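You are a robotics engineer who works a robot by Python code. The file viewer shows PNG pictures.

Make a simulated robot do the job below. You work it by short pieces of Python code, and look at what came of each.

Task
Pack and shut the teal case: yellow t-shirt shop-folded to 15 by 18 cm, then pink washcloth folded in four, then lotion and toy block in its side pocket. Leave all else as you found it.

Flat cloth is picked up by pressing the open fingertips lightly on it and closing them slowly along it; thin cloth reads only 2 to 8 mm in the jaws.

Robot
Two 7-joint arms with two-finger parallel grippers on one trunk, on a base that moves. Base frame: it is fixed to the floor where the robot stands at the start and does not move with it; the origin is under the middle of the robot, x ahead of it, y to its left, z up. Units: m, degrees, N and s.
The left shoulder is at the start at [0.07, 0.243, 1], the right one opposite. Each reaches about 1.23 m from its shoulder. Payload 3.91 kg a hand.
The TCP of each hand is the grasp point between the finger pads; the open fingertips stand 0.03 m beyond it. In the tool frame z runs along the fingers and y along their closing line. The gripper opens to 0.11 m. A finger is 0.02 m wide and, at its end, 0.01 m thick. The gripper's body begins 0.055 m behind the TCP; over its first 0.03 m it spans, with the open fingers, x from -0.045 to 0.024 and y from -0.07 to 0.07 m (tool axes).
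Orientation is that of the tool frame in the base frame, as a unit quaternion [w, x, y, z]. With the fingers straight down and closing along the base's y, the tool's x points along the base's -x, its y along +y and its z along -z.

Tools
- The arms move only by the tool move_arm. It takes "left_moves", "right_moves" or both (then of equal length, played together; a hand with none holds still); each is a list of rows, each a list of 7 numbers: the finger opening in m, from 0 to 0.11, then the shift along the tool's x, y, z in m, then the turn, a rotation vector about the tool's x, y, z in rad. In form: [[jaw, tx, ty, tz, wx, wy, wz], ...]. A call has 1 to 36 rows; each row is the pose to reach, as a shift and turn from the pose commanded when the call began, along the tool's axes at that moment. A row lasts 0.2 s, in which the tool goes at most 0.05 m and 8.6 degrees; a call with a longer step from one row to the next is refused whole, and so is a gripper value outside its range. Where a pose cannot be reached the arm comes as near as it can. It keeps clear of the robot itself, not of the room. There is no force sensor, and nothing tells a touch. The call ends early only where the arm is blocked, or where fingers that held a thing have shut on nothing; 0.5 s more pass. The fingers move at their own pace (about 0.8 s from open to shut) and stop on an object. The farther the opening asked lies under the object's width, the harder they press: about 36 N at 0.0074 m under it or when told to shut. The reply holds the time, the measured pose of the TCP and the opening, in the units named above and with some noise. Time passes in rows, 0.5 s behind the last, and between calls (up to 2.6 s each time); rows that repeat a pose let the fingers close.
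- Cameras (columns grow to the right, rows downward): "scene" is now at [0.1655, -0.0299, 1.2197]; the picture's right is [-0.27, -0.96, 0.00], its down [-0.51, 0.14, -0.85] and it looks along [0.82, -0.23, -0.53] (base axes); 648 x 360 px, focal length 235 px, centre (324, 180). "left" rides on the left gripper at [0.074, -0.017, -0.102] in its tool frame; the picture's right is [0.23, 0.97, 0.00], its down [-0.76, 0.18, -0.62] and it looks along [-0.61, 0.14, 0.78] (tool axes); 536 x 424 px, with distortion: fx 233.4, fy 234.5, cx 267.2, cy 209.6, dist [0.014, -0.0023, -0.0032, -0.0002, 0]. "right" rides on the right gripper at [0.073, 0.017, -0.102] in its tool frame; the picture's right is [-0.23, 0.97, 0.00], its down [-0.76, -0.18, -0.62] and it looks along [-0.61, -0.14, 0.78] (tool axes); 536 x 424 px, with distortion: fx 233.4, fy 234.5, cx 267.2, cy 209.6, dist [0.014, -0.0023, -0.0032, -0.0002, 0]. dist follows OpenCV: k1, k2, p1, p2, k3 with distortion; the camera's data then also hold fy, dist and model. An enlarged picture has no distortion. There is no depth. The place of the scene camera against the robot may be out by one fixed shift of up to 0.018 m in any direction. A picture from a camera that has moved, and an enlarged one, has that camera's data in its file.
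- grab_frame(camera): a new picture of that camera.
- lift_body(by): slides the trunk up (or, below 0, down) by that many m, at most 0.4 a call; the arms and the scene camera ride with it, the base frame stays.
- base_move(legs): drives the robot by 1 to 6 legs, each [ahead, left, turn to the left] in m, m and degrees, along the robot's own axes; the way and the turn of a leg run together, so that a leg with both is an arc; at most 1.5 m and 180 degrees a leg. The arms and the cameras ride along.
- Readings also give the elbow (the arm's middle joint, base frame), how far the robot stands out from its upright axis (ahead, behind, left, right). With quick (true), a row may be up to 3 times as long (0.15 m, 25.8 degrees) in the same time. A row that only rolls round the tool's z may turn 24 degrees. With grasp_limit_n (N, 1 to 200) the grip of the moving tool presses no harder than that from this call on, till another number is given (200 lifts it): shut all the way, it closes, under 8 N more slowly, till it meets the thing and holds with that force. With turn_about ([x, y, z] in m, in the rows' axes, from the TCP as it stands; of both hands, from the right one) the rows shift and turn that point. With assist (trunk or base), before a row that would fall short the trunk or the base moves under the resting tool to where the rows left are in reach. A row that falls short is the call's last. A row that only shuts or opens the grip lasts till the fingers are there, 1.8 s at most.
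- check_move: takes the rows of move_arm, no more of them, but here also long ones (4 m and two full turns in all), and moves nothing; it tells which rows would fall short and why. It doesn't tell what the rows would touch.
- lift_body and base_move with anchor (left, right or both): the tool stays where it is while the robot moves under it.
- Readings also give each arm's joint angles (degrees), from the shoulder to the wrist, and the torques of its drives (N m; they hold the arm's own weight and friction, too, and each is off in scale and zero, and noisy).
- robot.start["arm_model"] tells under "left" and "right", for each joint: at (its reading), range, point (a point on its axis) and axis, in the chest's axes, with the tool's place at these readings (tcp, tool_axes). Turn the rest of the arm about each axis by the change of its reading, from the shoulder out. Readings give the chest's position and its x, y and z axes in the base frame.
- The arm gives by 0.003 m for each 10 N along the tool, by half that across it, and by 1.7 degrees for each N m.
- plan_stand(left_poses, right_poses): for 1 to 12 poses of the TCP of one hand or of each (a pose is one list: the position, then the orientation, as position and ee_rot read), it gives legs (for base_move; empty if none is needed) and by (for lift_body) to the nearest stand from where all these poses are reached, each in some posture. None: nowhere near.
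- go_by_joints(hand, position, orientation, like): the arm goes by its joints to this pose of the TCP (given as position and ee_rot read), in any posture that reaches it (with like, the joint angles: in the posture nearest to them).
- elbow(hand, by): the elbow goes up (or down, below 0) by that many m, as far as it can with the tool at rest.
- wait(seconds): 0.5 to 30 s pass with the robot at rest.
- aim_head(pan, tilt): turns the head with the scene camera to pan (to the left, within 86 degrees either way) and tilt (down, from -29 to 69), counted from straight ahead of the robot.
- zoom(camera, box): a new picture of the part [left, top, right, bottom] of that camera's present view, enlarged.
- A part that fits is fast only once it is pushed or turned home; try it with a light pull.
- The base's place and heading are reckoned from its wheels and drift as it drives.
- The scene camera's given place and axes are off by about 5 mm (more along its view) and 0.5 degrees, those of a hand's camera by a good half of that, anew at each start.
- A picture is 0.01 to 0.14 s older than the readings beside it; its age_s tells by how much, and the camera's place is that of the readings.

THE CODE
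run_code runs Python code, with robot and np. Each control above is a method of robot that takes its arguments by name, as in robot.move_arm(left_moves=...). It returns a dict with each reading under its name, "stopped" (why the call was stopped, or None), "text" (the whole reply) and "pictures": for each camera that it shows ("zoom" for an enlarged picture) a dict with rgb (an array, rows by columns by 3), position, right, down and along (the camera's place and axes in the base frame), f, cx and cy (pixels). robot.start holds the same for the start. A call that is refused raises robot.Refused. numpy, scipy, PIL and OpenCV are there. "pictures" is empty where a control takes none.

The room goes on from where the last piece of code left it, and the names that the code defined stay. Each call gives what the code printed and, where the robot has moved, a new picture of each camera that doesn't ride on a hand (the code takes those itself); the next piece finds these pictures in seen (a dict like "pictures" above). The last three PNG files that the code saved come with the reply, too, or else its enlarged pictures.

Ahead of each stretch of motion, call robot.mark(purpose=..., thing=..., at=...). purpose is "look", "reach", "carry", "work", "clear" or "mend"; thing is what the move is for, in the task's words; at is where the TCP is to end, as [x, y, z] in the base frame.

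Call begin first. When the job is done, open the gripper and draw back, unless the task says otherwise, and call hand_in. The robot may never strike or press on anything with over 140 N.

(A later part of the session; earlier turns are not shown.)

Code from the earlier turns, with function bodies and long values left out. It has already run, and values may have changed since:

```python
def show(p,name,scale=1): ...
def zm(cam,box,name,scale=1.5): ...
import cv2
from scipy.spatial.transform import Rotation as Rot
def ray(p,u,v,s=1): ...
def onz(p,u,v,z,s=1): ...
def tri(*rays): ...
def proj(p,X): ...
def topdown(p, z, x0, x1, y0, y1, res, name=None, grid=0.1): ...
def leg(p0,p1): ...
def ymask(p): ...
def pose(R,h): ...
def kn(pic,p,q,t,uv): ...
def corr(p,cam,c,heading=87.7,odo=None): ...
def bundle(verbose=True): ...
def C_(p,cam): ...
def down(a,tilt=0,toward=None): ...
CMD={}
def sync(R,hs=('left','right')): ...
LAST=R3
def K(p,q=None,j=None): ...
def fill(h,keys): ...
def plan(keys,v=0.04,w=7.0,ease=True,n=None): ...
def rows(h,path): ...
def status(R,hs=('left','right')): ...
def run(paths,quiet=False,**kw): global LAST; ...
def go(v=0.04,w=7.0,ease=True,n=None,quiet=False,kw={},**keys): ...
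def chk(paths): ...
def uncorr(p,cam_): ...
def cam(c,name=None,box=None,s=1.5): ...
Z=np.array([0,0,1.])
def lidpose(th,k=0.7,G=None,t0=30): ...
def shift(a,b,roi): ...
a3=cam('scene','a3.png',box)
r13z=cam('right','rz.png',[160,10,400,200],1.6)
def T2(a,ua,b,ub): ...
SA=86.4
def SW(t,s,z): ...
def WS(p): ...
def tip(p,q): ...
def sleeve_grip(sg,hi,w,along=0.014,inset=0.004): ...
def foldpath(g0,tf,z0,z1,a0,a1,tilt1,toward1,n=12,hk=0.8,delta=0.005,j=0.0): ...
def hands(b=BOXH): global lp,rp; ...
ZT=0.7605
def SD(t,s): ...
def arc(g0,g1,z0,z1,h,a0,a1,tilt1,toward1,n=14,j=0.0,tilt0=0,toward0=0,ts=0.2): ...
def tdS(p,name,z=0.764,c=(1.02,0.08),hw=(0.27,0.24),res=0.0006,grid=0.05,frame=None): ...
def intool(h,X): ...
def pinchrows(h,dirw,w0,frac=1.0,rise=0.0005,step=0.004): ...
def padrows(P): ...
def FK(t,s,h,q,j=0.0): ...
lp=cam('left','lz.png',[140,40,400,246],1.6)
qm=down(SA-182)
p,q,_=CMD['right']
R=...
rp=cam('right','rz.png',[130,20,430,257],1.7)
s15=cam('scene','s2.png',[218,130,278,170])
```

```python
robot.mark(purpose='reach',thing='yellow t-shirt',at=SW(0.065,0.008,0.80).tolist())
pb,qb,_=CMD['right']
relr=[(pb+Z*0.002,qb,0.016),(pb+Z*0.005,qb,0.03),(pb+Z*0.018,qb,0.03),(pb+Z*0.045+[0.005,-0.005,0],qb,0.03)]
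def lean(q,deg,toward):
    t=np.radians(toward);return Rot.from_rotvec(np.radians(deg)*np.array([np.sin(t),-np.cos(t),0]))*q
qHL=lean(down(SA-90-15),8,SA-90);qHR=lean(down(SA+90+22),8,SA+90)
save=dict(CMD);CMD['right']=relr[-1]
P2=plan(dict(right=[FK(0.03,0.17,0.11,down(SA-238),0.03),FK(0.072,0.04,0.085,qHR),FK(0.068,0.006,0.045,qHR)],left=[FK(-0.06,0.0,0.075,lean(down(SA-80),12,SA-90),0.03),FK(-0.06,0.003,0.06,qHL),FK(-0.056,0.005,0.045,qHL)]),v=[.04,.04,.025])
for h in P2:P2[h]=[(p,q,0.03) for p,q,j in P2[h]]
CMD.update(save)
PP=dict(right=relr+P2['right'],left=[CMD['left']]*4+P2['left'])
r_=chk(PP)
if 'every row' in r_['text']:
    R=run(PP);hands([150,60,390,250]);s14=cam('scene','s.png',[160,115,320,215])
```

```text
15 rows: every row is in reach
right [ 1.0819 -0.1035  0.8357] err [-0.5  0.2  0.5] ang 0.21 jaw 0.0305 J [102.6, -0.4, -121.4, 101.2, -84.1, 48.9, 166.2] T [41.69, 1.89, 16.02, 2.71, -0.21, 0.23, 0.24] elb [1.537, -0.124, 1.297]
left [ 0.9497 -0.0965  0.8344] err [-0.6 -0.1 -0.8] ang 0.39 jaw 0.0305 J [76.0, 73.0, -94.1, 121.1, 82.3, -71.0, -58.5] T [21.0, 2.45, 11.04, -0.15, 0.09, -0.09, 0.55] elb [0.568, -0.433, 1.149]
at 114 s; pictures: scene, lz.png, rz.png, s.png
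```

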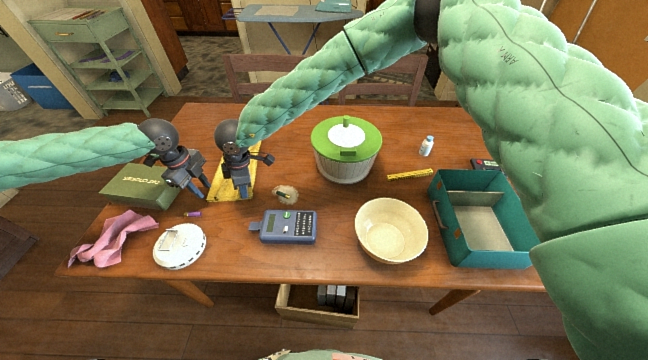

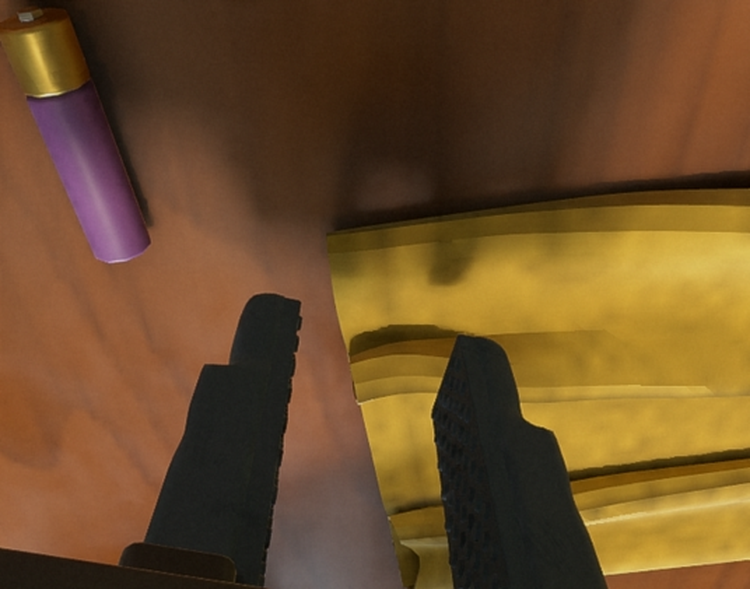

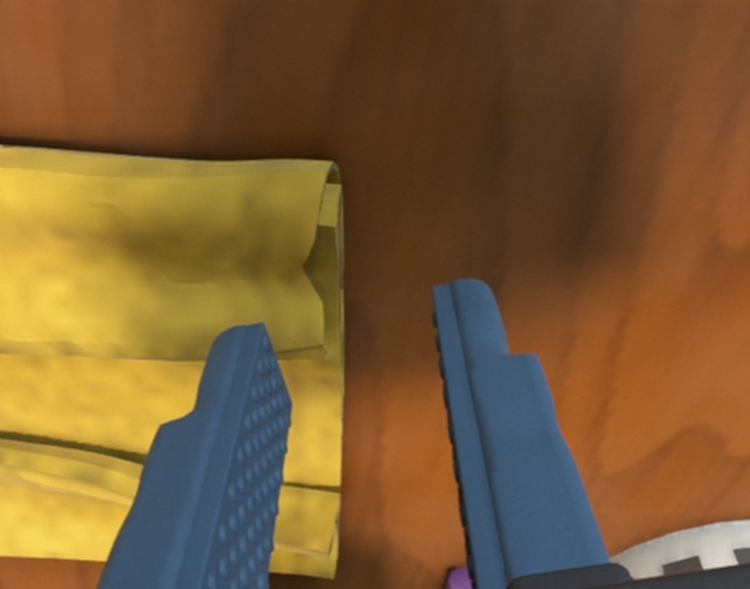

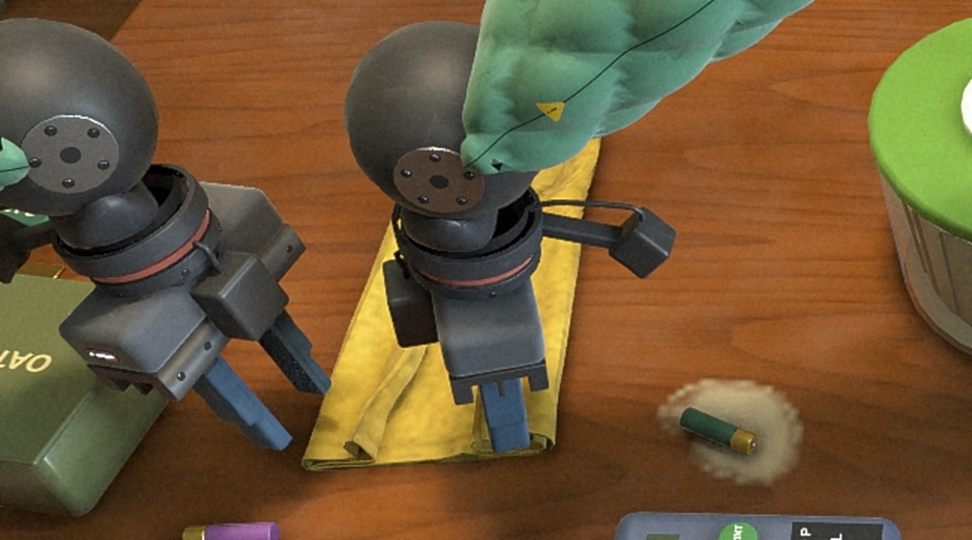

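```python
hl=onz(lp,328,236,0.765,1.4);hr=onz(rp,338,166,0.766,1.4)
print('hemL',WS(hl),WS(onz(s14,302,464,0.765,1.5)),'hemR',WS(hr),WS(onz(s14,554,443,0.766,1.5)))
print('edgeL',WS(onz(lp,749,188,0.765,1.4)),'edgeR',WS(onz(rp,0,146,0.766,1.4)),'hem mid',WS(onz(rp,343,370,0.762,1.4)),WS(onz(lp,385,510,0.762,1.4)))
for n,uv in dict(colR=(598,48),topR=(667,72),colL=(303,55),midL=(70,538),midR=(594,538),L2=(160,300),R2=(612,330)).items():print(n,WS(onz(s15,*uv,0.766,1.5)))
```

```text
hemL [-0.0625 -0.0043] [-0.0644 -0.0016] hemR [0.0838 0.0135] [0.0844 0.0172]
edgeL [-0.0702  0.0908] edgeR [0.076  0.0845] hem mid [0.0253 0.0046] [0.0422 0.0069]
colR [0.0258 0.3498]
topR [0.0497 0.3386]
colL [-0.0654  0.3436]
midL [-0.0717  0.1357]
midR [0.0692 0.1396]
L2 [-0.076   0.2303]
R2 [0.057  0.2214]
at 114 s; pictures: none, as the robot has not moved
```

```python
S0=(hl+hr)/2*[1,1,0];SA=91.7
sync(LAST)
qHL=lean(down(SA-90-16.7),8,SA-90);qHR=lean(down(SA+90+16.7),8,SA+90)
T0={h:np.array(LAST[h+'_joint torques']) for h in ('left','right')}
gl=(-0.055,0.0145);gr=(0.055,0.0175)
R=go(left=[FK(*gl,0.022,qHL,0.03),FK(*gl,0.008,qHL,0.03),FK(*gl,0.0,qHL,0.03)],right=[FK(*gr,0.022,qHR,0.03),FK(*gr,0.008,qHR,0.03),FK(*gr,0.0,qHR,0.03)],v=[0.014,0.01,0.005])
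for h in T0:print(h,np.array(R[h+'_joint torques'])-T0[h])
hands()
```

```text
left [ 0.9615 -0.0882  0.7946] err [0.2 0.3 4.4] ang 0.29 jaw 0.0302 J [74.3, 70.3, -96.6, 118.8, 78.9, -67.5, -53.1] T [17.04, 1.89, 6.57, -1.12, -0.03, -0.15, 0.47] elb [0.579, -0.412, 1.136]
right [ 1.0798 -0.0822  0.7938] err [ 0.3 -0.2  3.6] ang 0.15 jaw 0.0305 J [99.0, -1.5, -123.2, 96.4, -84.0, 47.8, 162.8] T [38.52, -0.18, 12.44, 3.4, -0.15, 0.61, 0.23] elb [1.527, -0.119, 1.264]
left [-3.96 -0.56 -4.47 -0.97 -0.12 -0.06 -0.08]
right [-3.17 -2.07 -3.58  0.69  0.06  0.38 -0.01]
at 115 s; pictures: scene, lz.png, rz.png
```

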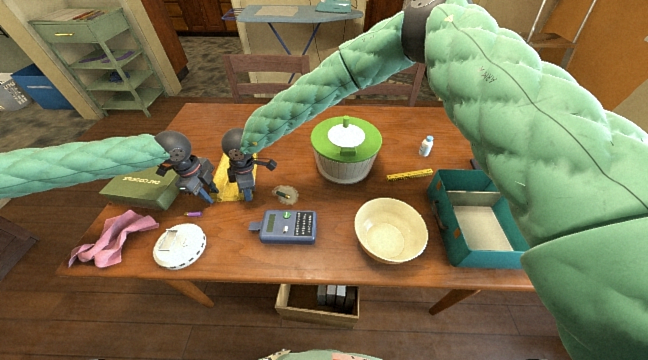

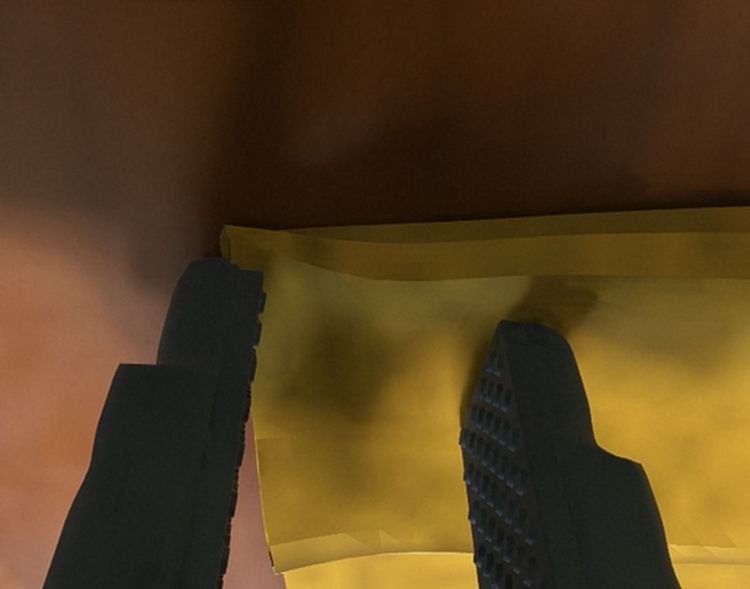

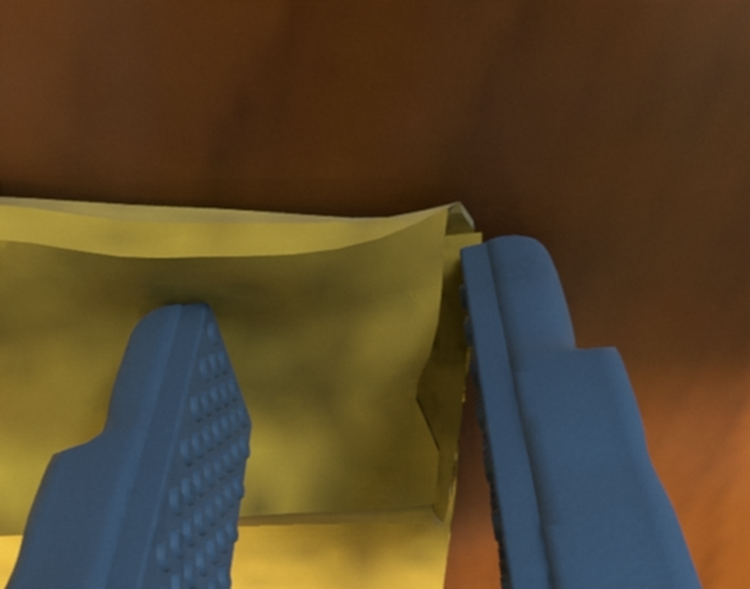

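```python
def hz(q,sg):
    y=q.apply([0,sg,0])*[1,1,0];return y/np.linalg.norm(y)
print(hz(qHL,1),hz(qHR,-1))
R=run(padrows(dict(left=pinchrows('left',hz(qHL,1),0.030,step=0.0045),right=pinchrows('right',hz(qHR,-1),0.030,step=0.0045))),grasp_limit_n=25)
hands()
s14=cam('scene','s.png',[160,115,320,215])
```

```text
[0.2562 0.9666 0.    ] [-0.3131  0.9497  0.    ]
left [ 0.9649 -0.0753  0.7945] err [0.3 0.7 3.9] ang 0.3 jaw 0.0057 J [74.4, 69.1, -96.1, 117.2, 79.6, -67.9, -53.5] T [19.49, 2.04, 7.52, -2.15, -0.39, 0.01, 0.53] elb [0.584, -0.402, 1.133]
right [ 1.0758 -0.0697  0.7938] err [ 0.4 -0.   3.2] ang 0.14 jaw 0.0035 J [98.4, -1.6, -122.7, 94.3, -82.7, 48.7, 160.7] T [38.94, -0.06, 11.88, 2.37, -0.45, 0.42, 0.22] elb [1.526, -0.119, 1.258]
at 118 s; pictures: scene, lz.png, rz.png, s.png
```

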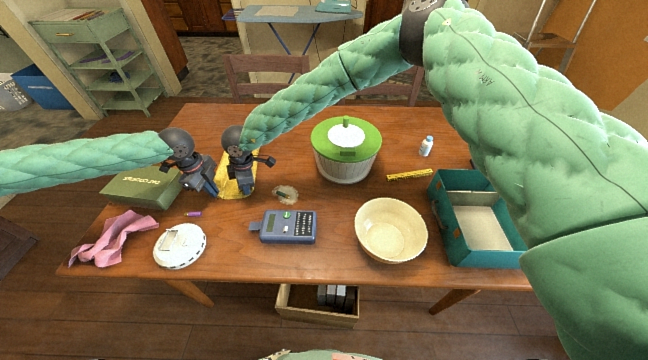

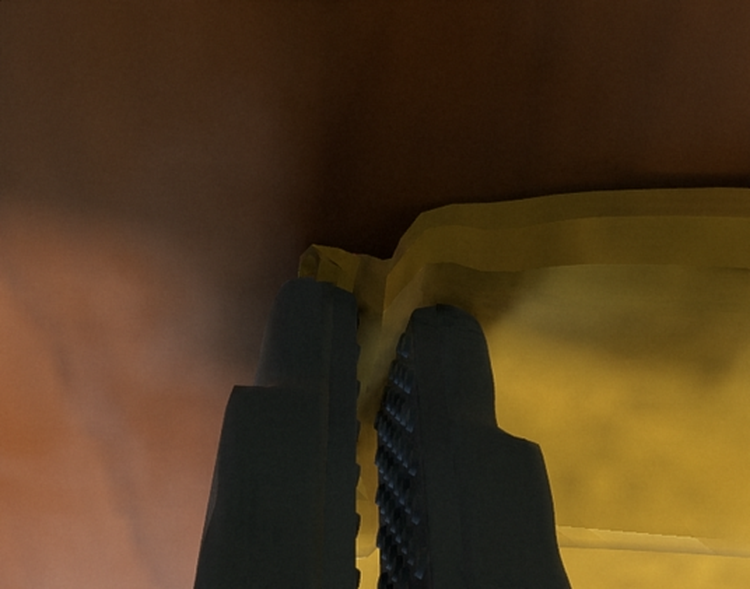

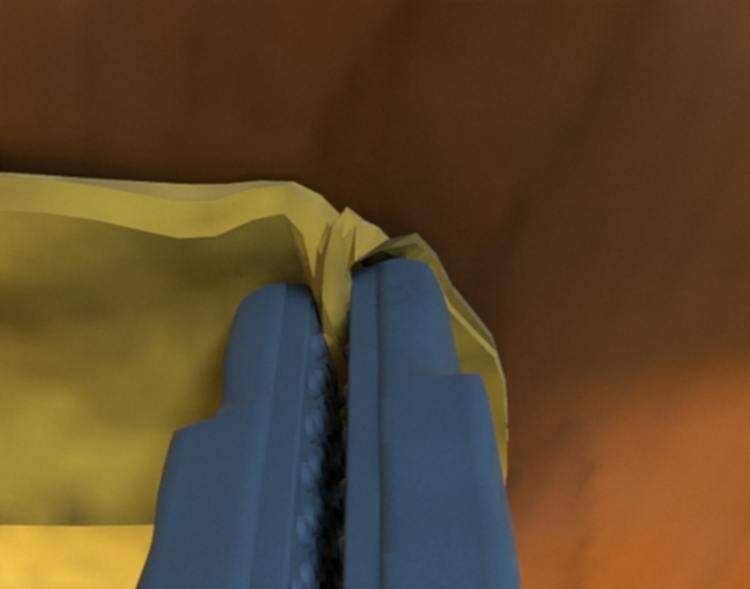

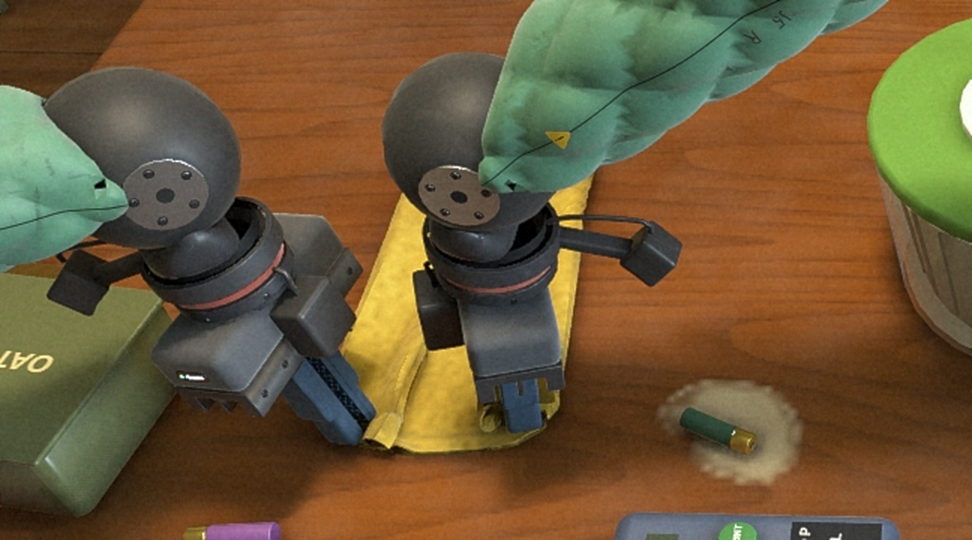

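```python
def qpair(yaw,tilt,ln=8,A=None):
    A=SA if A is None else A
    return lean(lean(down(A-90-yaw),ln,A-90),tilt,A+180),lean(lean(down(A+90+yaw),ln,A+90),tilt,A+180)
prof=[(0.036,0.02,15,0),(0.065,0.055,12,0),(0.11,0.082,8,0),(0.16,0.088,2,6),(0.215,0.066,-3,13),(0.27,0.038,-6,20)]
def halfkeys(prof):
    kl=[];kr=[]
    for s,h,yw,tl in prof:
        a,b=qpair(yw,tl);kl.append(FK(-0.053,s-0.001,h,a));kr.append(FK(0.054,s+0.001,h,b))
    return dict(left=kl,right=kr)
r_=chk(plan(halfkeys(prof+[(0.30,0.022,-6,25)]),v=0.02))
if 'every row' in r_['text']:
    robot.mark(purpose='work',thing='yellow t-shirt',at=SW(0.054,0.29,0.81).tolist())
    R=run(plan(halfkeys(prof),v=0.02))
    s17=cam('scene','s.png',[200,105,320,180]);lf=cam('left','l.png');rf=cam('right','r.png')
```

```text
19 rows: right hand would fall short: row 17, 18, 19 (row 17: joint 2 at its end (1 is at the shoulder); short by 0.005 m and 1.0 degrees; no clear posture reaches the last pose from here; it does with the base 0.1 m ahead and 0.0 to the left and the trunk moved by -0.15; with assist the robot looks for a place from which the rows are in reach)
at 118 s; pictures: scene
```

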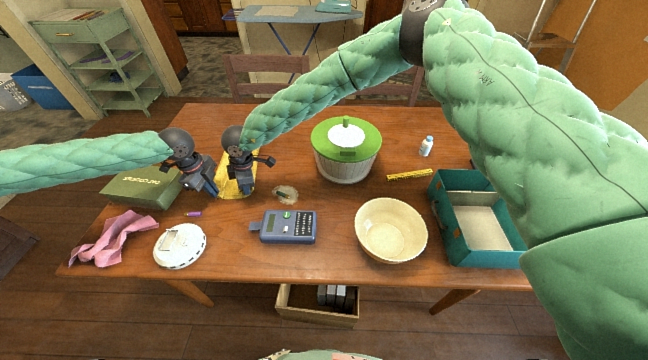

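```python
robot.mark(purpose='work',thing='yellow t-shirt',at=SW(0.054,0.29,0.81).tolist())
go(**halfkeys(prof[:1]),v=0.012,quiet=True)
sA=cam('scene')
R=robot.base_move(legs=[[0.02,0.18,0]],anchor='both');LAST=R;print(R['stopped'],R['robot x, y, heading']);status(R)
sync(R);HEAD=R['robot x, y, heading'][2]
sB=cam('scene')
r_=chk(plan(halfkeys(prof[1:]+[(0.30,0.022,-6,25)]),v=0.02))
```

```text
None [1.1261, -0.6898, 87.9]
left [ 0.9579 -0.0681  0.8106] err [-4.8 -0.1  0.4] ang 0.38 jaw 0.0043 J [74.3, 54.3, -94.9, 121.9, 74.7, -72.3, -31.9] T [29.52, 0.64, 11.32, 1.71, 0.03, -0.36, 0.57] elb [0.479, -0.266, 1.103]
right [ 1.0735 -0.0629  0.8107] err [-4.4 -0.3  0.5] ang 0.13 jaw 0.0032 J [104.1, 15.0, -128.6, 111.3, -88.8, 44.8, 162.4] T [42.25, -0.66, 14.48, 4.48, -0.31, 0.27, 0.29] elb [1.499, -0.115, 1.306]
18 rows: every row is in reach
at 124 s; pictures: scene
```

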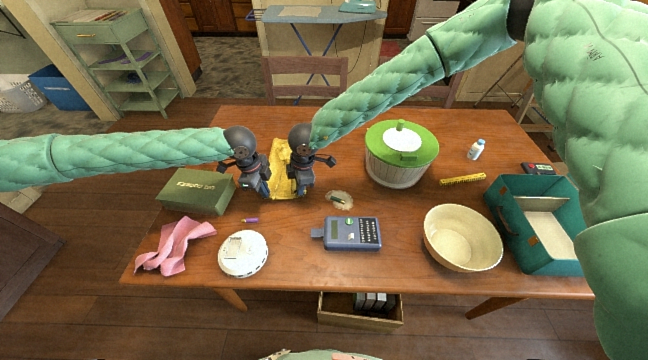

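```python
def tdg(p,x0,x1,y0,y1,z=0.762,res=0.001):
    return cv2.cvtColor(topdown(p,z,x0,x1,y0,y1,res),cv2.COLOR_RGB2GRAY).astype(np.float32)
for reg,z in (((1.12,1.28,-0.14,0.02),0.763),((1.52,1.68,-0.08,0.06),0.772),((0.84,1.0,-0.2,-0.13),0.768)):
    A=tdg(sA,*reg,z);B=tdg(sB,*reg,z);(du,dv),c=cv2.phaseCorrelate(A,B,cv2.createHanningWindow(A.shape[::-1],cv2.CV_32F));print('dx,dy mm',round(-dv,1),round(-du,1),round(c,2))
S0=S0+[-0.003,0,0]
R=run(plan(halfkeys(prof[1:]),v=0.02))
s17=cam('scene','s.png',[230,105,350,180]);lf=cam('left','l.png');rf=cam('right','r.png')
```

```text
dx,dy mm -0.5 -0.6 0.59
dx,dy mm 2.9 1.8 0.12
dx,dy mm -1.9 -1.0 0.35
left [0.9519 0.1762 0.8268] err [-0.6  0.1  0.4] ang 0.3 jaw 0.0038 J [78.0, 36.2, -90.5, 77.0, 101.5, -88.4, -39.0] T [42.81, -1.81, 11.93, -2.39, 0.2, -0.7, 0.57] elb [0.612, -0.154, 1.103]
right [1.0679 0.1817 0.8261] err [ 0.2  0.2 -0.3] ang 0.27 jaw 0.0032 J [92.1, 7.4, -117.7, 63.0, -54.1, 74.6, 138.9] T [51.93, -1.52, 14.58, 1.06, 0.01, 0.57, 0.28] elb [1.426, -0.091, 1.202]
at 129 s; pictures: scene, s.png, l.png, r.png
```

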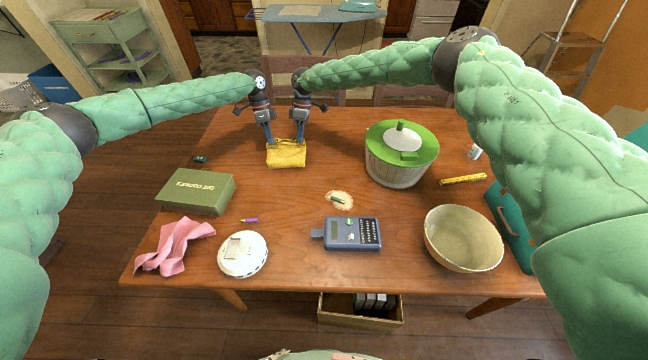

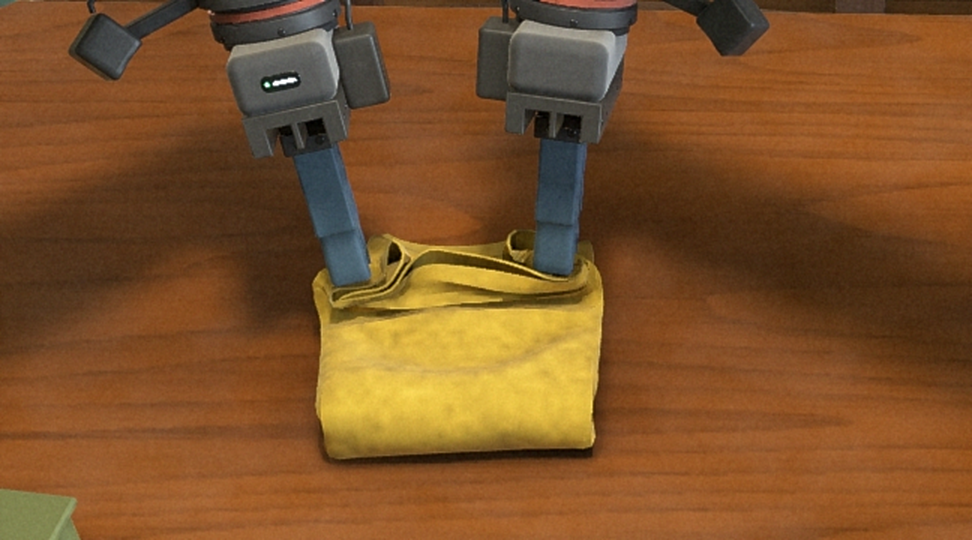

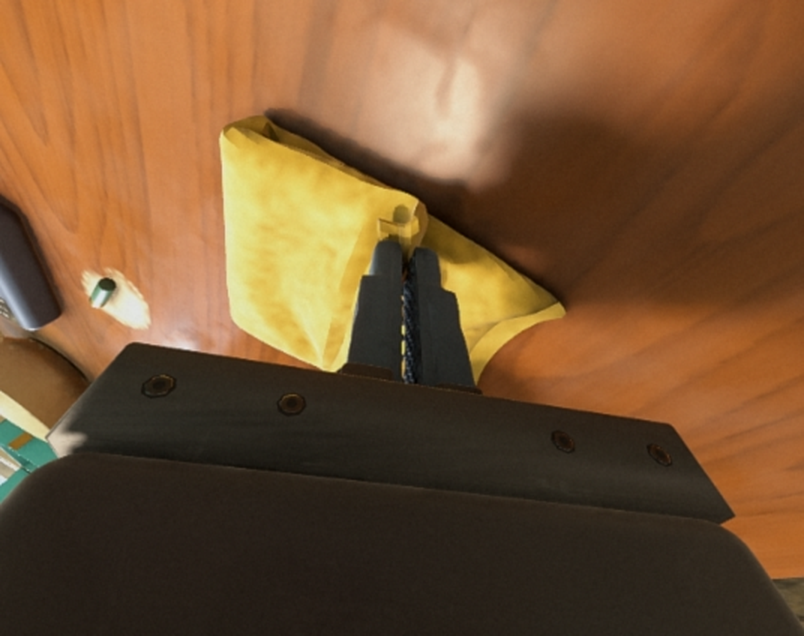

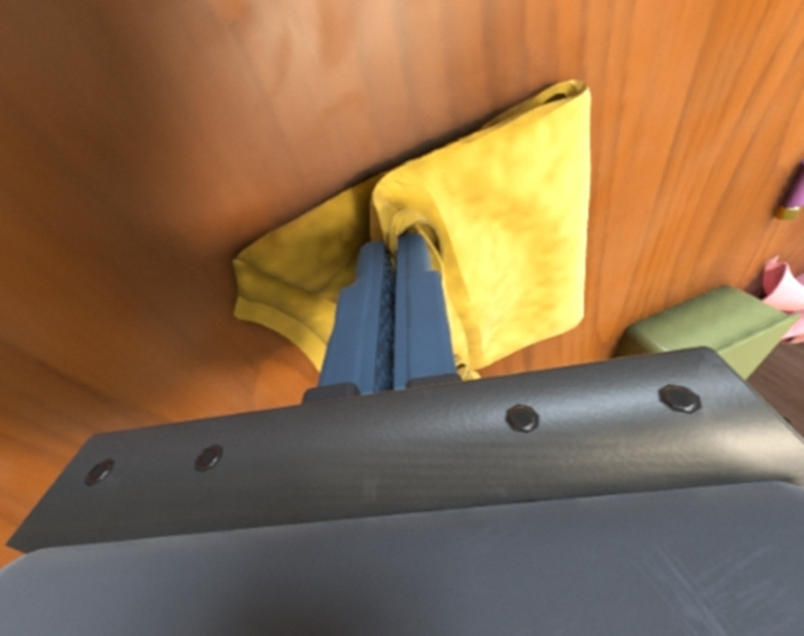

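```python
def pr(n,X):print(n,WS(X),round(X[2]-ZT,4))
pr('foldL',tri(ray(lf,224,128,1.5),ray(s17,326,440,1.5),ray(rf,584,318,1.5))[0])
pr('foldR',tri(ray(rf,590,90,1.5),ray(s17,595,432,1.5),ray(lf,232,318,1.5))[0])
pr('foldL low',onz(lf,262,115,0.763,1.5));pr('foldR low',onz(rf,578,81,0.763,1.5))
pr('fold bottom',onz(s17,335,459,0.765,1.5));pr('fold bottom',onz(s17,590,449,0.765,1.5))
pr('colL',onz(lf,565,313,0.763,1.5));pr('topL',onz(lf,560,300,0.765,1.5));pr('colR',onz(rf,234,316,0.763,1.5));pr('topR',onz(rf,233,261,0.766,1.5))
```

```text
foldL [-0.0635  0.1678] 0.0253
foldR [0.0723 0.1662] 0.0201
foldL low [-0.0643  0.1719] 0.0025
foldR low [0.0663 0.1563] 0.0025
fold bottom [-0.0598  0.166 ] 0.0045
fold bottom [0.0699 0.1644] 0.0045
colL [-0.0491  0.3482] 0.0025
topL [-0.0553  0.3411] 0.0045
colR [0.0455 0.3494] 0.0025
topR [0.0709 0.3312] 0.0055
at 129 s; pictures: none, as the robot has not moved
```

```python
P=plan(halfkeys([(0.298,0.030,-4,20),(0.318,0.019,-2,20)]),v=0.012)
r_=chk(P)
assert 'every row' in r_['text']
R=run(P)
s17=cam('scene','s.png',[230,105,350,180]);lf=cam('left','l.png');rf=cam('right','r.png')
```

```text
6 rows: every row is in reach
left [0.9511 0.2237 0.8079] err [ 0.1 -0.3  0.5] ang 0.36 jaw 0.0038 J [77.0, 31.4, -89.5, 66.7, 100.4, -89.4, -48.6] T [46.01, -1.27, 10.69, -2.62, 0.15, -0.63, 0.48] elb [0.651, -0.135, 1.091]
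right [1.0655 0.2294 0.807 ] err [-0.8 -0.1 -0.4] ang 0.27 jaw 0.0032 J [88.3, 2.7, -116.6, 49.7, -54.2, 78.9, 128.6] T [53.0, -2.21, 12.2, 0.06, -0.12, 0.71, 0.23] elb [1.3809, -0.09, 1.167]
at 131 s; pictures: scene, s.png, l.png, r.png
```

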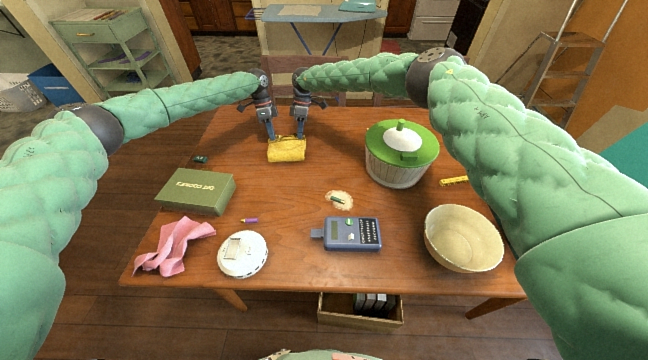

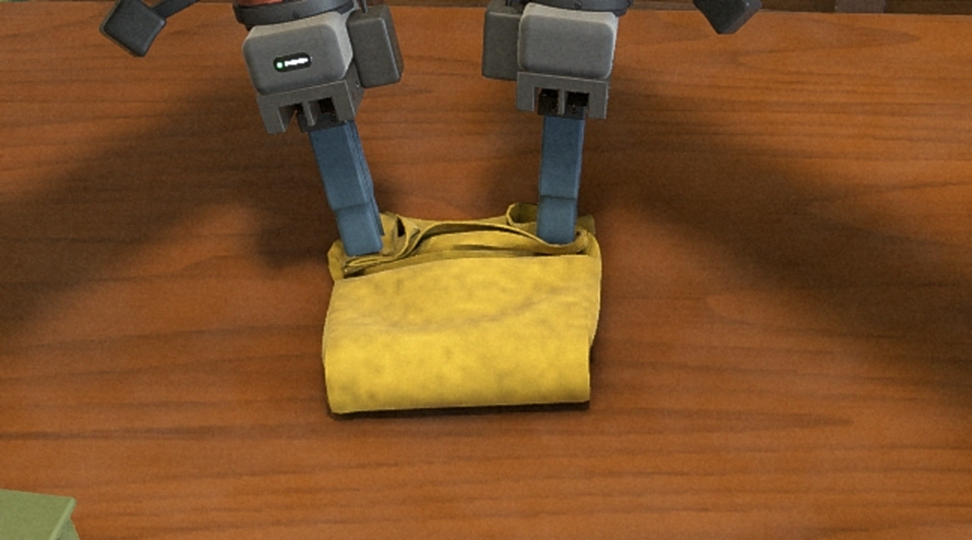

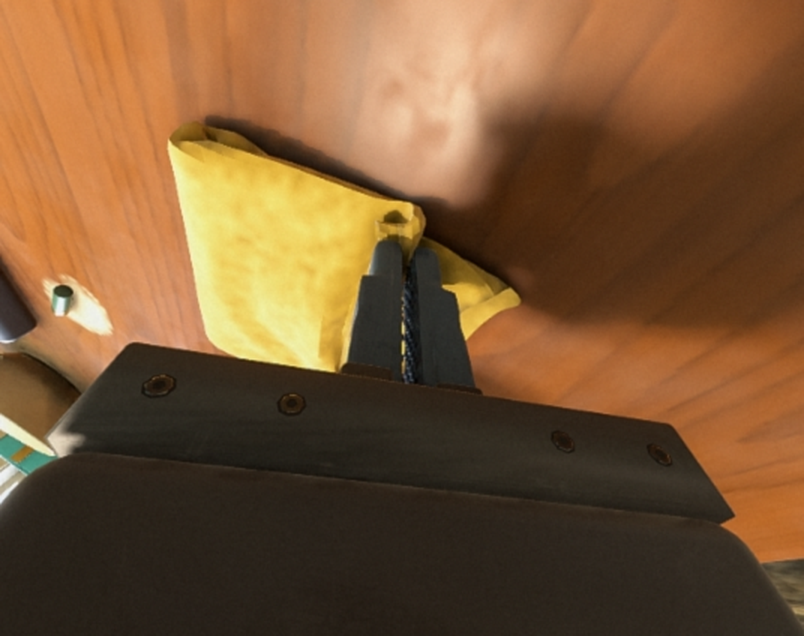

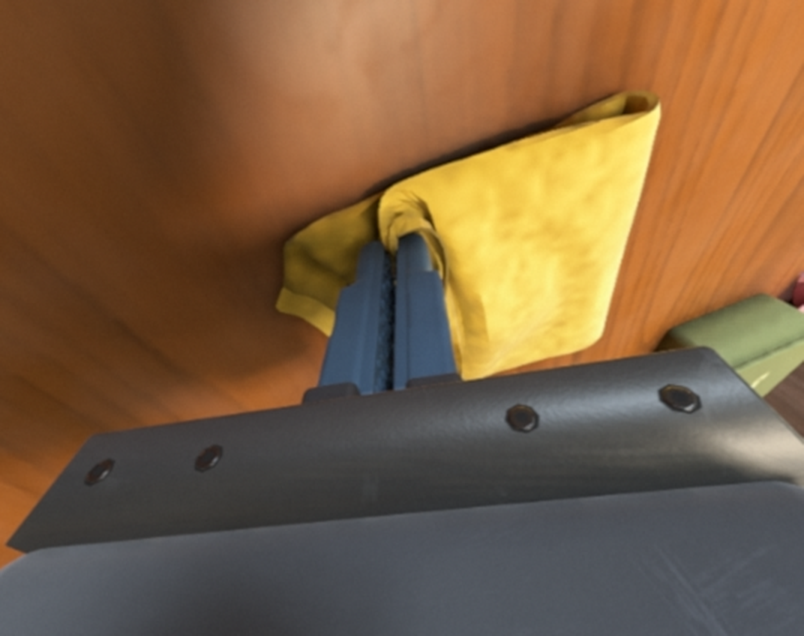

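```python
pr('foldL',tri(ray(lf,169,143,1.5),ray(s17,328,385,1.5),ray(rf,602,338,1.5))[0])
pr('foldR',tri(ray(rf,660,104,1.5),ray(s17,589,375,1.5),ray(lf,207,338,1.5))[0])
pr('fold bottom',onz(s17,333,413,0.765,1.5));pr('fold bottom',onz(s17,588,402,0.765,1.5))
pr('foldL low',onz(lf,200,123,0.763,1.5));pr('foldR low',onz(rf,640,91,0.763,1.5))
pr('colL',onz(lf,521,302,0.763,1.5));pr('colR',onz(rf,275,309,0.763,1.5));pr('topR',onz(rf,284,243,0.766,1.5))
```

```text
foldL [-0.0645  0.2068] 0.0247
foldR [0.0707 0.2032] 0.0231
fold bottom [-0.0635  0.1995] 0.0045
fold bottom [0.0694 0.1987] 0.0045
foldL low [-0.0636  0.2033] 0.0025
foldR low [0.0656 0.1906] 0.0025
colL [-0.0501  0.3709] 0.0025
colR [0.045  0.3741] 0.0025
topR [0.0727 0.3554] 0.0055
at 131 s; pictures: none, as the robot has not moved
```

```python
robot.mark(purpose='clear',thing='yellow t-shirt',at=SW(0.054,0.30,0.86).tolist())
rel={}
for h,sg in (('left',-1),('right',1)):
    p,q,_=CMD[h];y=q.apply([0,sg,0]);z=q.apply([0,0,1])
    rel[h]=[(p+y*0.006+Z*0.002,q,0.016),(p+y*0.016+Z*0.004,q,0.034),(p+y*0.023+Z*0.005,q,0.05),(p+y*0.024+Z*0.006,q,0.05),(p+y*0.024+Z*0.006-z*0.012,q,0.05),(p+y*0.028+Z*0.012-z*0.032,q,0.05)]
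run(rel,quiet=True)
robot.mark(purpose='reach',thing='yellow t-shirt',at=SW(0.052,0.205,0.80).tolist())
a,b=qpair(0,0,10);a2,b2=qpair(0,-15,10)
R=go(left=[FK(-0.05,0.25,0.075,a,0.04),FK(-0.047,0.203,0.055,a2,0.034)],right=[FK(0.055,0.25,0.075,b,0.04),FK(0.053,0.20,0.055,b2,0.034)],v=0.03)
s17=cam('scene','s.png',[230,105,350,180]);lf=cam('left','l.png');rf=cam('right','r.png')
```

```text
left [0.9591 0.0922 0.8442] err [-0.8 -0.2  0.2] ang 0.21 jaw 0.0335 J [76.9, 49.6, -91.6, 108.7, 68.0, -66.2, -24.5] T [34.78, -1.03, 13.02, -0.63, -0.14, -0.03, 0.59] elb [0.51, -0.23, 1.112]
right [1.0693 0.0923 0.8435] err [-1.1 -0.4 -0.5] ang 0.22 jaw 0.034 J [105.0, 14.1, -128.0, 98.7, -95.6, 41.6, 172.5] T [45.91, -1.87, 15.5, 1.66, -0.32, 0.23, 0.22] elb [1.491, -0.115, 1.315]
at 135 s; pictures: scene, s.png, l.png, r.png
```

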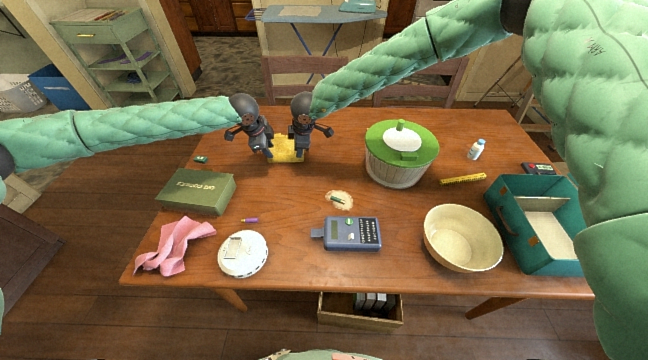

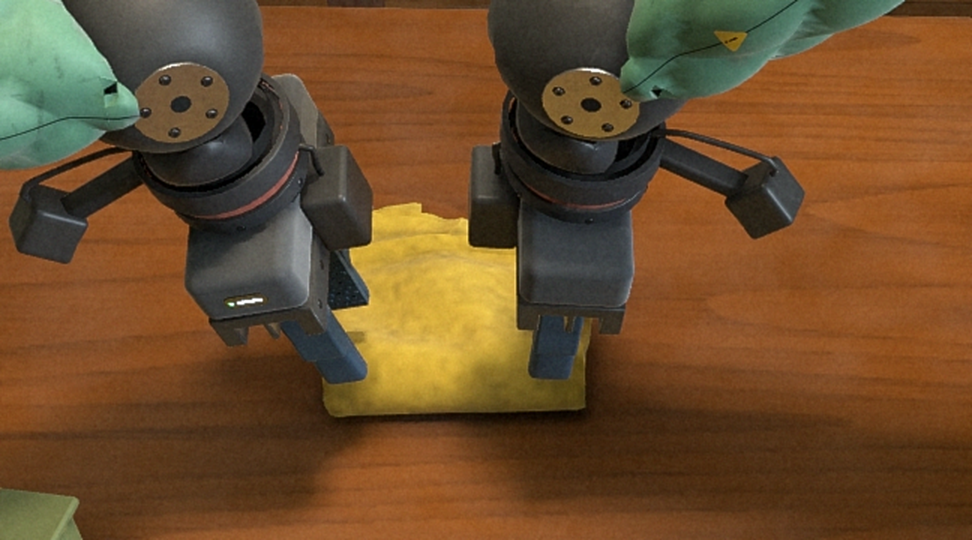

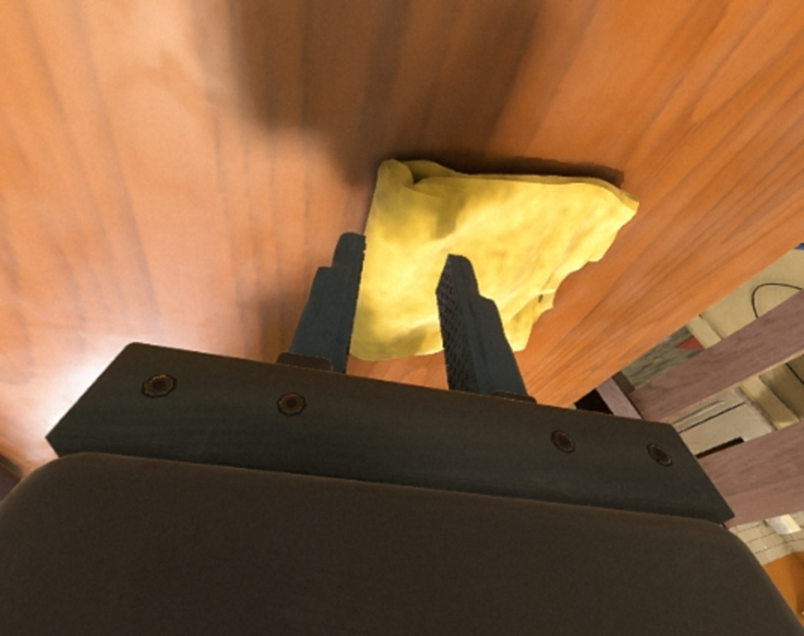

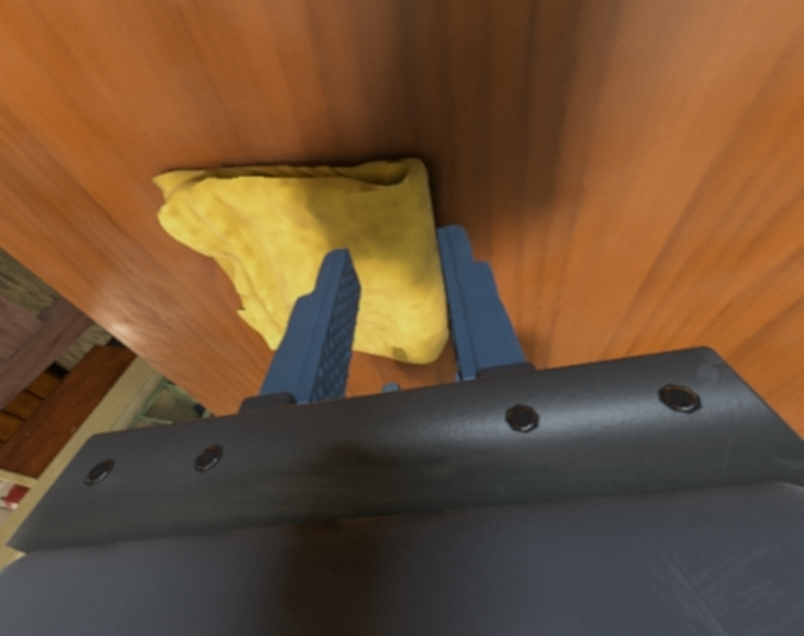

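```python
pr('foldL',tri(ray(lf,380,168,1.5),ray(s17,325,400,1.5),ray(rf,440,358,1.5))[0])
pr('foldR',tri(ray(rf,426,166,1.5),ray(s17,586,392,1.5),ray(lf,352,355,1.5))[0])
pr('hemL',onz(lf,638,203,0.775,1.5));pr('hemR',onz(rf,158,215,0.775,1.5));pr('topR',onz(rf,153,178,0.766,1.5))
pr('fold bottom',onz(s17,330,416,0.765,1.5));pr('fold bottom',onz(s17,583,409,0.765,1.5))
# case frame
CA=-4.3;U=np.array([np.cos(np.radians(CA)),np.sin(np.radians(CA)),0]);V=np.array([-U[1],U[0],0]);C0=np.array([1.6735,-0.338,0])
def CW(u,v,z): return C0+U*u+V*v+Z*z
def WC(p): d=np.array(p)-C0;return np.array([d@U,d@V,p[2]])
for n,uvs in dict(front=((120,200),(400,118),(630,57)),minus=((88,260),(108,450),(130,590)),plus=((682,90),(725,290),(762,470))).items():print(n,[WC(onz(r13z,*uv,0.8635,1.6)).round(4).tolist() for uv in uvs])
for n,uvs in dict(front=((235,100),(300,265),(352,405)),back=((520,88),(620,245),(725,412)),minus=((400,431),(700,437)),plus=((250,64),(480,66))).items():print(n,[WC(onz(a3,*uv,0.8635,1.5)).round(4).tolist() for uv in uvs])
print('floor back',[WC(onz(a3,*uv,0.766,1.5)).round(4).tolist() for uv in ((459,231),(562,428))],'div',WC(onz(r13z,520,146,0.833,1.6)),WC(onz(r13z,591,533,0.833,1.6)))
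print('floor',[WC(onz(r13z,*uv,0.766,1.6)).round(4).tolist() for uv in ((184,330),(628,221),(515,245),(224,608),(570,538))])
```

```text
foldL [-0.0684  0.1988] 0.0184
foldR [0.0697 0.1945] 0.0187
hemL [-0.0641  0.3542] 0.0145
hemR [0.0558 0.3575] 0.0145
topR [0.0736 0.3514] 0.0055
fold bottom [-0.0656  0.1977] 0.0045
fold bottom [0.0664 0.1941] 0.0045
front [[-0.0078, 0.0137, 0.8635], [-0.01, 0.1436, 0.8635], [-0.009, 0.2411, 0.8635]]
minus [[0.016, -0.0055, 0.8635], [0.1048, -0.0091, 0.8635], [0.1692, -0.0083, 0.8635]]
plus [[0.0109, 0.2585, 0.8635], [0.0978, 0.2592, 0.8635], [0.1731, 0.2592, 0.8635]]
front [[-0.0065, 0.2229, 0.8635], [-0.0057, 0.0925, 0.8635], [-0.0069, 0.0042, 0.8635]]
back [[0.1891, 0.2401, 0.8635], [0.1897, 0.113, 0.8635], [0.1895, 0.0068, 0.8635]]
minus [[0.013, -0.0097, 0.8635], [0.1682, -0.0078, 0.8635]]
plus [[0.0135, 0.2569, 0.8635], [0.1711, 0.2601, 0.8635]]
floor back [[0.1781, 0.1903, 0.766], [0.1789, 0.0419, 0.766]] div [-0.0056  0.1951  0.833 ] [0.1774 0.1942 0.833 ]
floor [[0.0011, 0.0033, 0.766], [0.002, 0.2517, 0.766], [-0.0002, 0.1923, 0.766], [0.1629, 0.0017, 0.766], [0.1623, 0.1925, 0.766]]
at 135 s; pictures: none, as the robot has not moved
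```

```python
def pairkeys(seq,d=0.05,ln=10,j=0.0,ry=0):
    kl=[];kr=[]
    for c,A,tl,*o in seq:
        dd=o[0] if o else d
        t=np.array([np.sin(np.radians(A)),-np.cos(np.radians(A)),0])
        a=qpair(ry,tl,ln,A)[0];b=qpair(ry,tl,ln,A)[1]
        kl.append(K(tip(np.array(c)-t*dd,a),a,j));kr.append(K(tip(np.array(c)+t*dd,b),b,j))
    return dict(left=kl,right=kr)
AC=CA+180
seq=[(SW(0.001,0.205,ZT+0.009),SA,-13),(SW(0.001,0.235,ZT+0.08),SA,-6),(SW(0.001,0.27,ZT+0.2),SA,0),([1.15,-0.10,1.04],115,0),([1.45,-0.22,1.08],150,5),(CW(0.12,0.095,1.08),AC,20),(CW(0.165,0.095,0.95),AC,25),(CW(0.10,0.095,0.86),AC,20),(CW(0.022,0.095,0.792),AC,3)]
r_=chk(plan(pairkeys(seq,ry=5)))
```

```text
46 rows: left hand would fall short: row 25, 26, 27, 28, 29, 30, 31, 32, 33, 34, 35, 36 (row 25: the arm would meet the robot's body; short by 0.019 m and 1.0 degrees; no clear posture reaches the last pose from here; it does with the base -0.071 m ahead and -0.071 to the left; it does with the tool turned by [-5.0, -29.0, -5.0] degrees about the base axes; with assist the robot looks for a place from which the rows are in reach)
right hand would fall short: row 28, 29, 30 (row 28: joint 3, 6 at its end (1 is at the shoulder); short by 0.043 m and 6.0 degrees; another posture of the arm reaches the last pose; with assist the robot looks for a place from which the rows are in reach)
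at 135 s; pictures: scene
```

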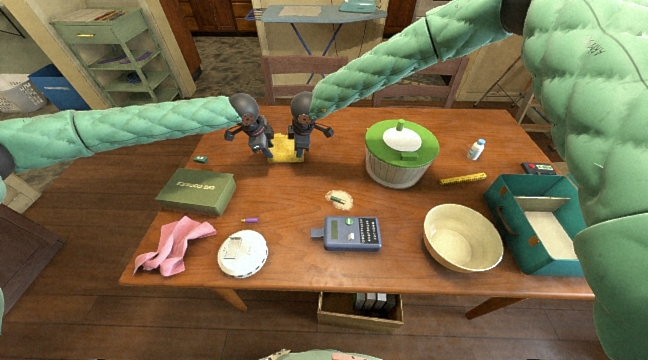

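```python
def shifted(keys,dx,dy=0,dz=0): return {h:[(p-np.array([dx,dy,dz]),q,j) for p,q,j in k] for h,k in keys.items()}
seqA=[(SW(0.001,0.235,ZT+0.08),SA,-6),(SW(0.001,0.25,ZT+0.2),SA,0),([1.10,-0.12,0.98],125,0)]
seqB=[(CW(0.10,0.095,1.08),AC,18),(CW(0.165,0.095,0.95),AC,25),(CW(0.10,0.095,0.86),AC,20),(CW(0.022,0.095,0.792),AC,3)]
for dx,dy,dz in ((0.30,-0.03,0.17),(0.42,-0.03,0.17),(0.5,-0.05,0.17),(0.5,-0.12,0.17)):
    kA=pairkeys(seqA,ry=5);kB=shifted(pairkeys(seqB,ry=5),dx,dy,dz)
    print(dx,dy,dz,end=' ');chk(plan({h:kA[h]+kB[h] for h in kA}))
```

```text
0.3 -0.03 0.17 38 rows: every row is in reach
0.42 -0.03 0.17 34 rows: every row is in reach
0.5 -0.05 0.17 34 rows: every row is in reach
0.5 -0.12 0.17 35 rows: every row is in reach
at 135 s; pictures: scene
```

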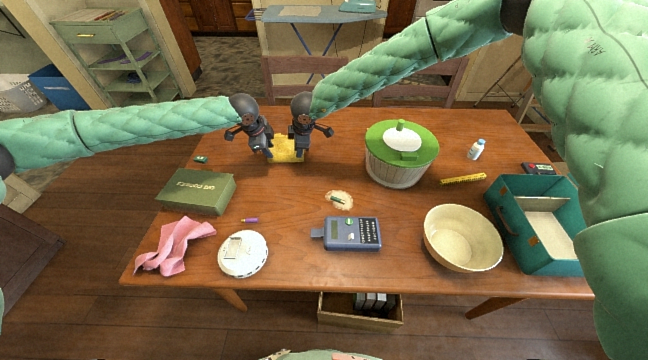

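```python
sync(LAST)
a,b=qpair(6,-13,10)
T0={h:np.array(LAST[h+'_joint torques']) for h in ('left','right')}
gl=(-0.049,0.210);gr=(0.050,0.2065)
R=go(left=[FK(gl[0],gl[1]-0.003,0.03,a,0.034),FK(*gl,0.014,a,0.034),FK(*gl,0.007,a,0.034)],right=[FK(gr[0],gr[1]-0.003,0.03,b,0.034),FK(*gr,0.014,b,0.034),FK(*gr,0.007,b,0.034)],v=[0.014,0.01,0.005])
for h in T0:print(h,np.array(R[h+'_joint torques'])-T0[h])
hands()
```

```text
left [0.9581 0.1005 0.7968] err [0.4 0.1 0.5] ang 0.31 jaw 0.0335 J [75.4, 48.0, -94.2, 104.9, 68.1, -63.4, -31.9] T [34.78, -0.4, 12.17, -0.39, -0.13, -0.25, 0.55] elb [0.522, -0.223, 1.099]
right [1.0672 0.1003 0.7969] err [0.1 0.2 0.6] ang 0.17 jaw 0.034 J [96.7, 15.9, -122.3, 94.8, -98.7, 46.0, 163.1] T [45.28, -1.17, 15.64, 3.27, -0.39, 0.14, 0.26] elb [1.506, -0.108, 1.241]
left [ 0.    0.63 -0.85  0.24  0.01 -0.22 -0.04]
right [-0.63  0.7   0.14  1.61 -0.07 -0.09  0.04]
at 137 s; pictures: scene, lz.png, rz.png
```

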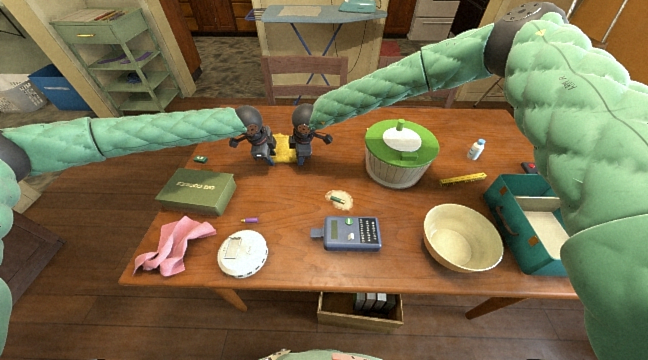

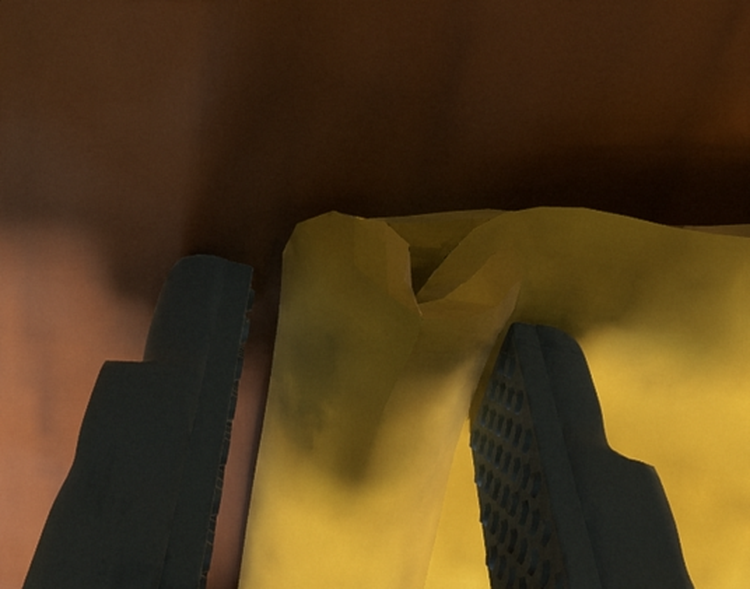

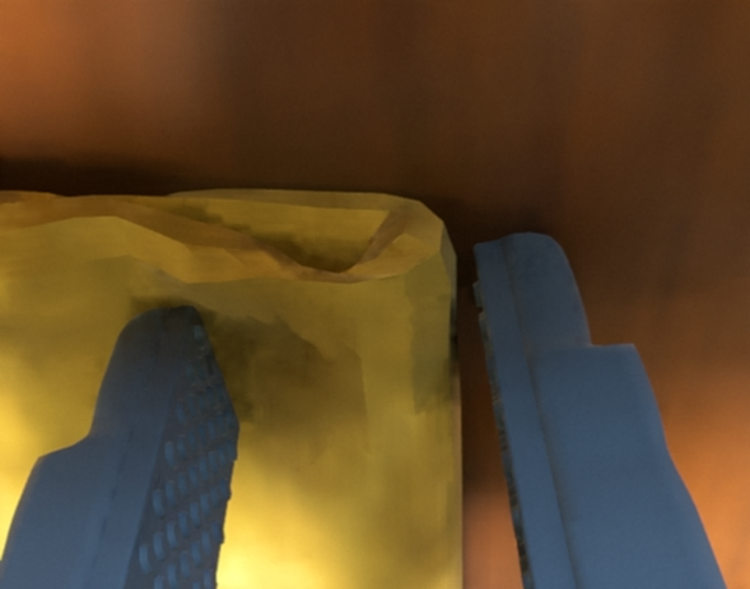

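```python
R=run(padrows(dict(left=pinchrows('left',hz(a,1),0.034,frac=0.8,step=0.0052,rise=-0.002),right=pinchrows('right',hz(b,-1),0.034,frac=0.8,step=0.0052,rise=-0.002))),grasp_limit_n=25)
hands()
```

```text
left [0.9585 0.1126 0.7975] err [-0.1  0.3  3. ] ang 0.55 jaw 0.0081 J [75.5, 47.2, -93.8, 103.1, 68.7, -63.2, -33.2] T [32.23, -0.23, 8.88, -2.46, -0.33, -0.24, 0.53] elb [0.527, -0.218, 1.098]
right [1.0655 0.112  0.7974] err [-0.  -0.   2.9] ang 0.24 jaw 0.0065 J [96.2, 15.4, -121.9, 92.9, -97.8, 46.1, 161.3] T [42.29, -1.75, 13.69, 2.75, -0.35, 0.42, 0.22] elb [1.502, -0.106, 1.237]
at 139 s; pictures: scene, lz.png, rz.png
```

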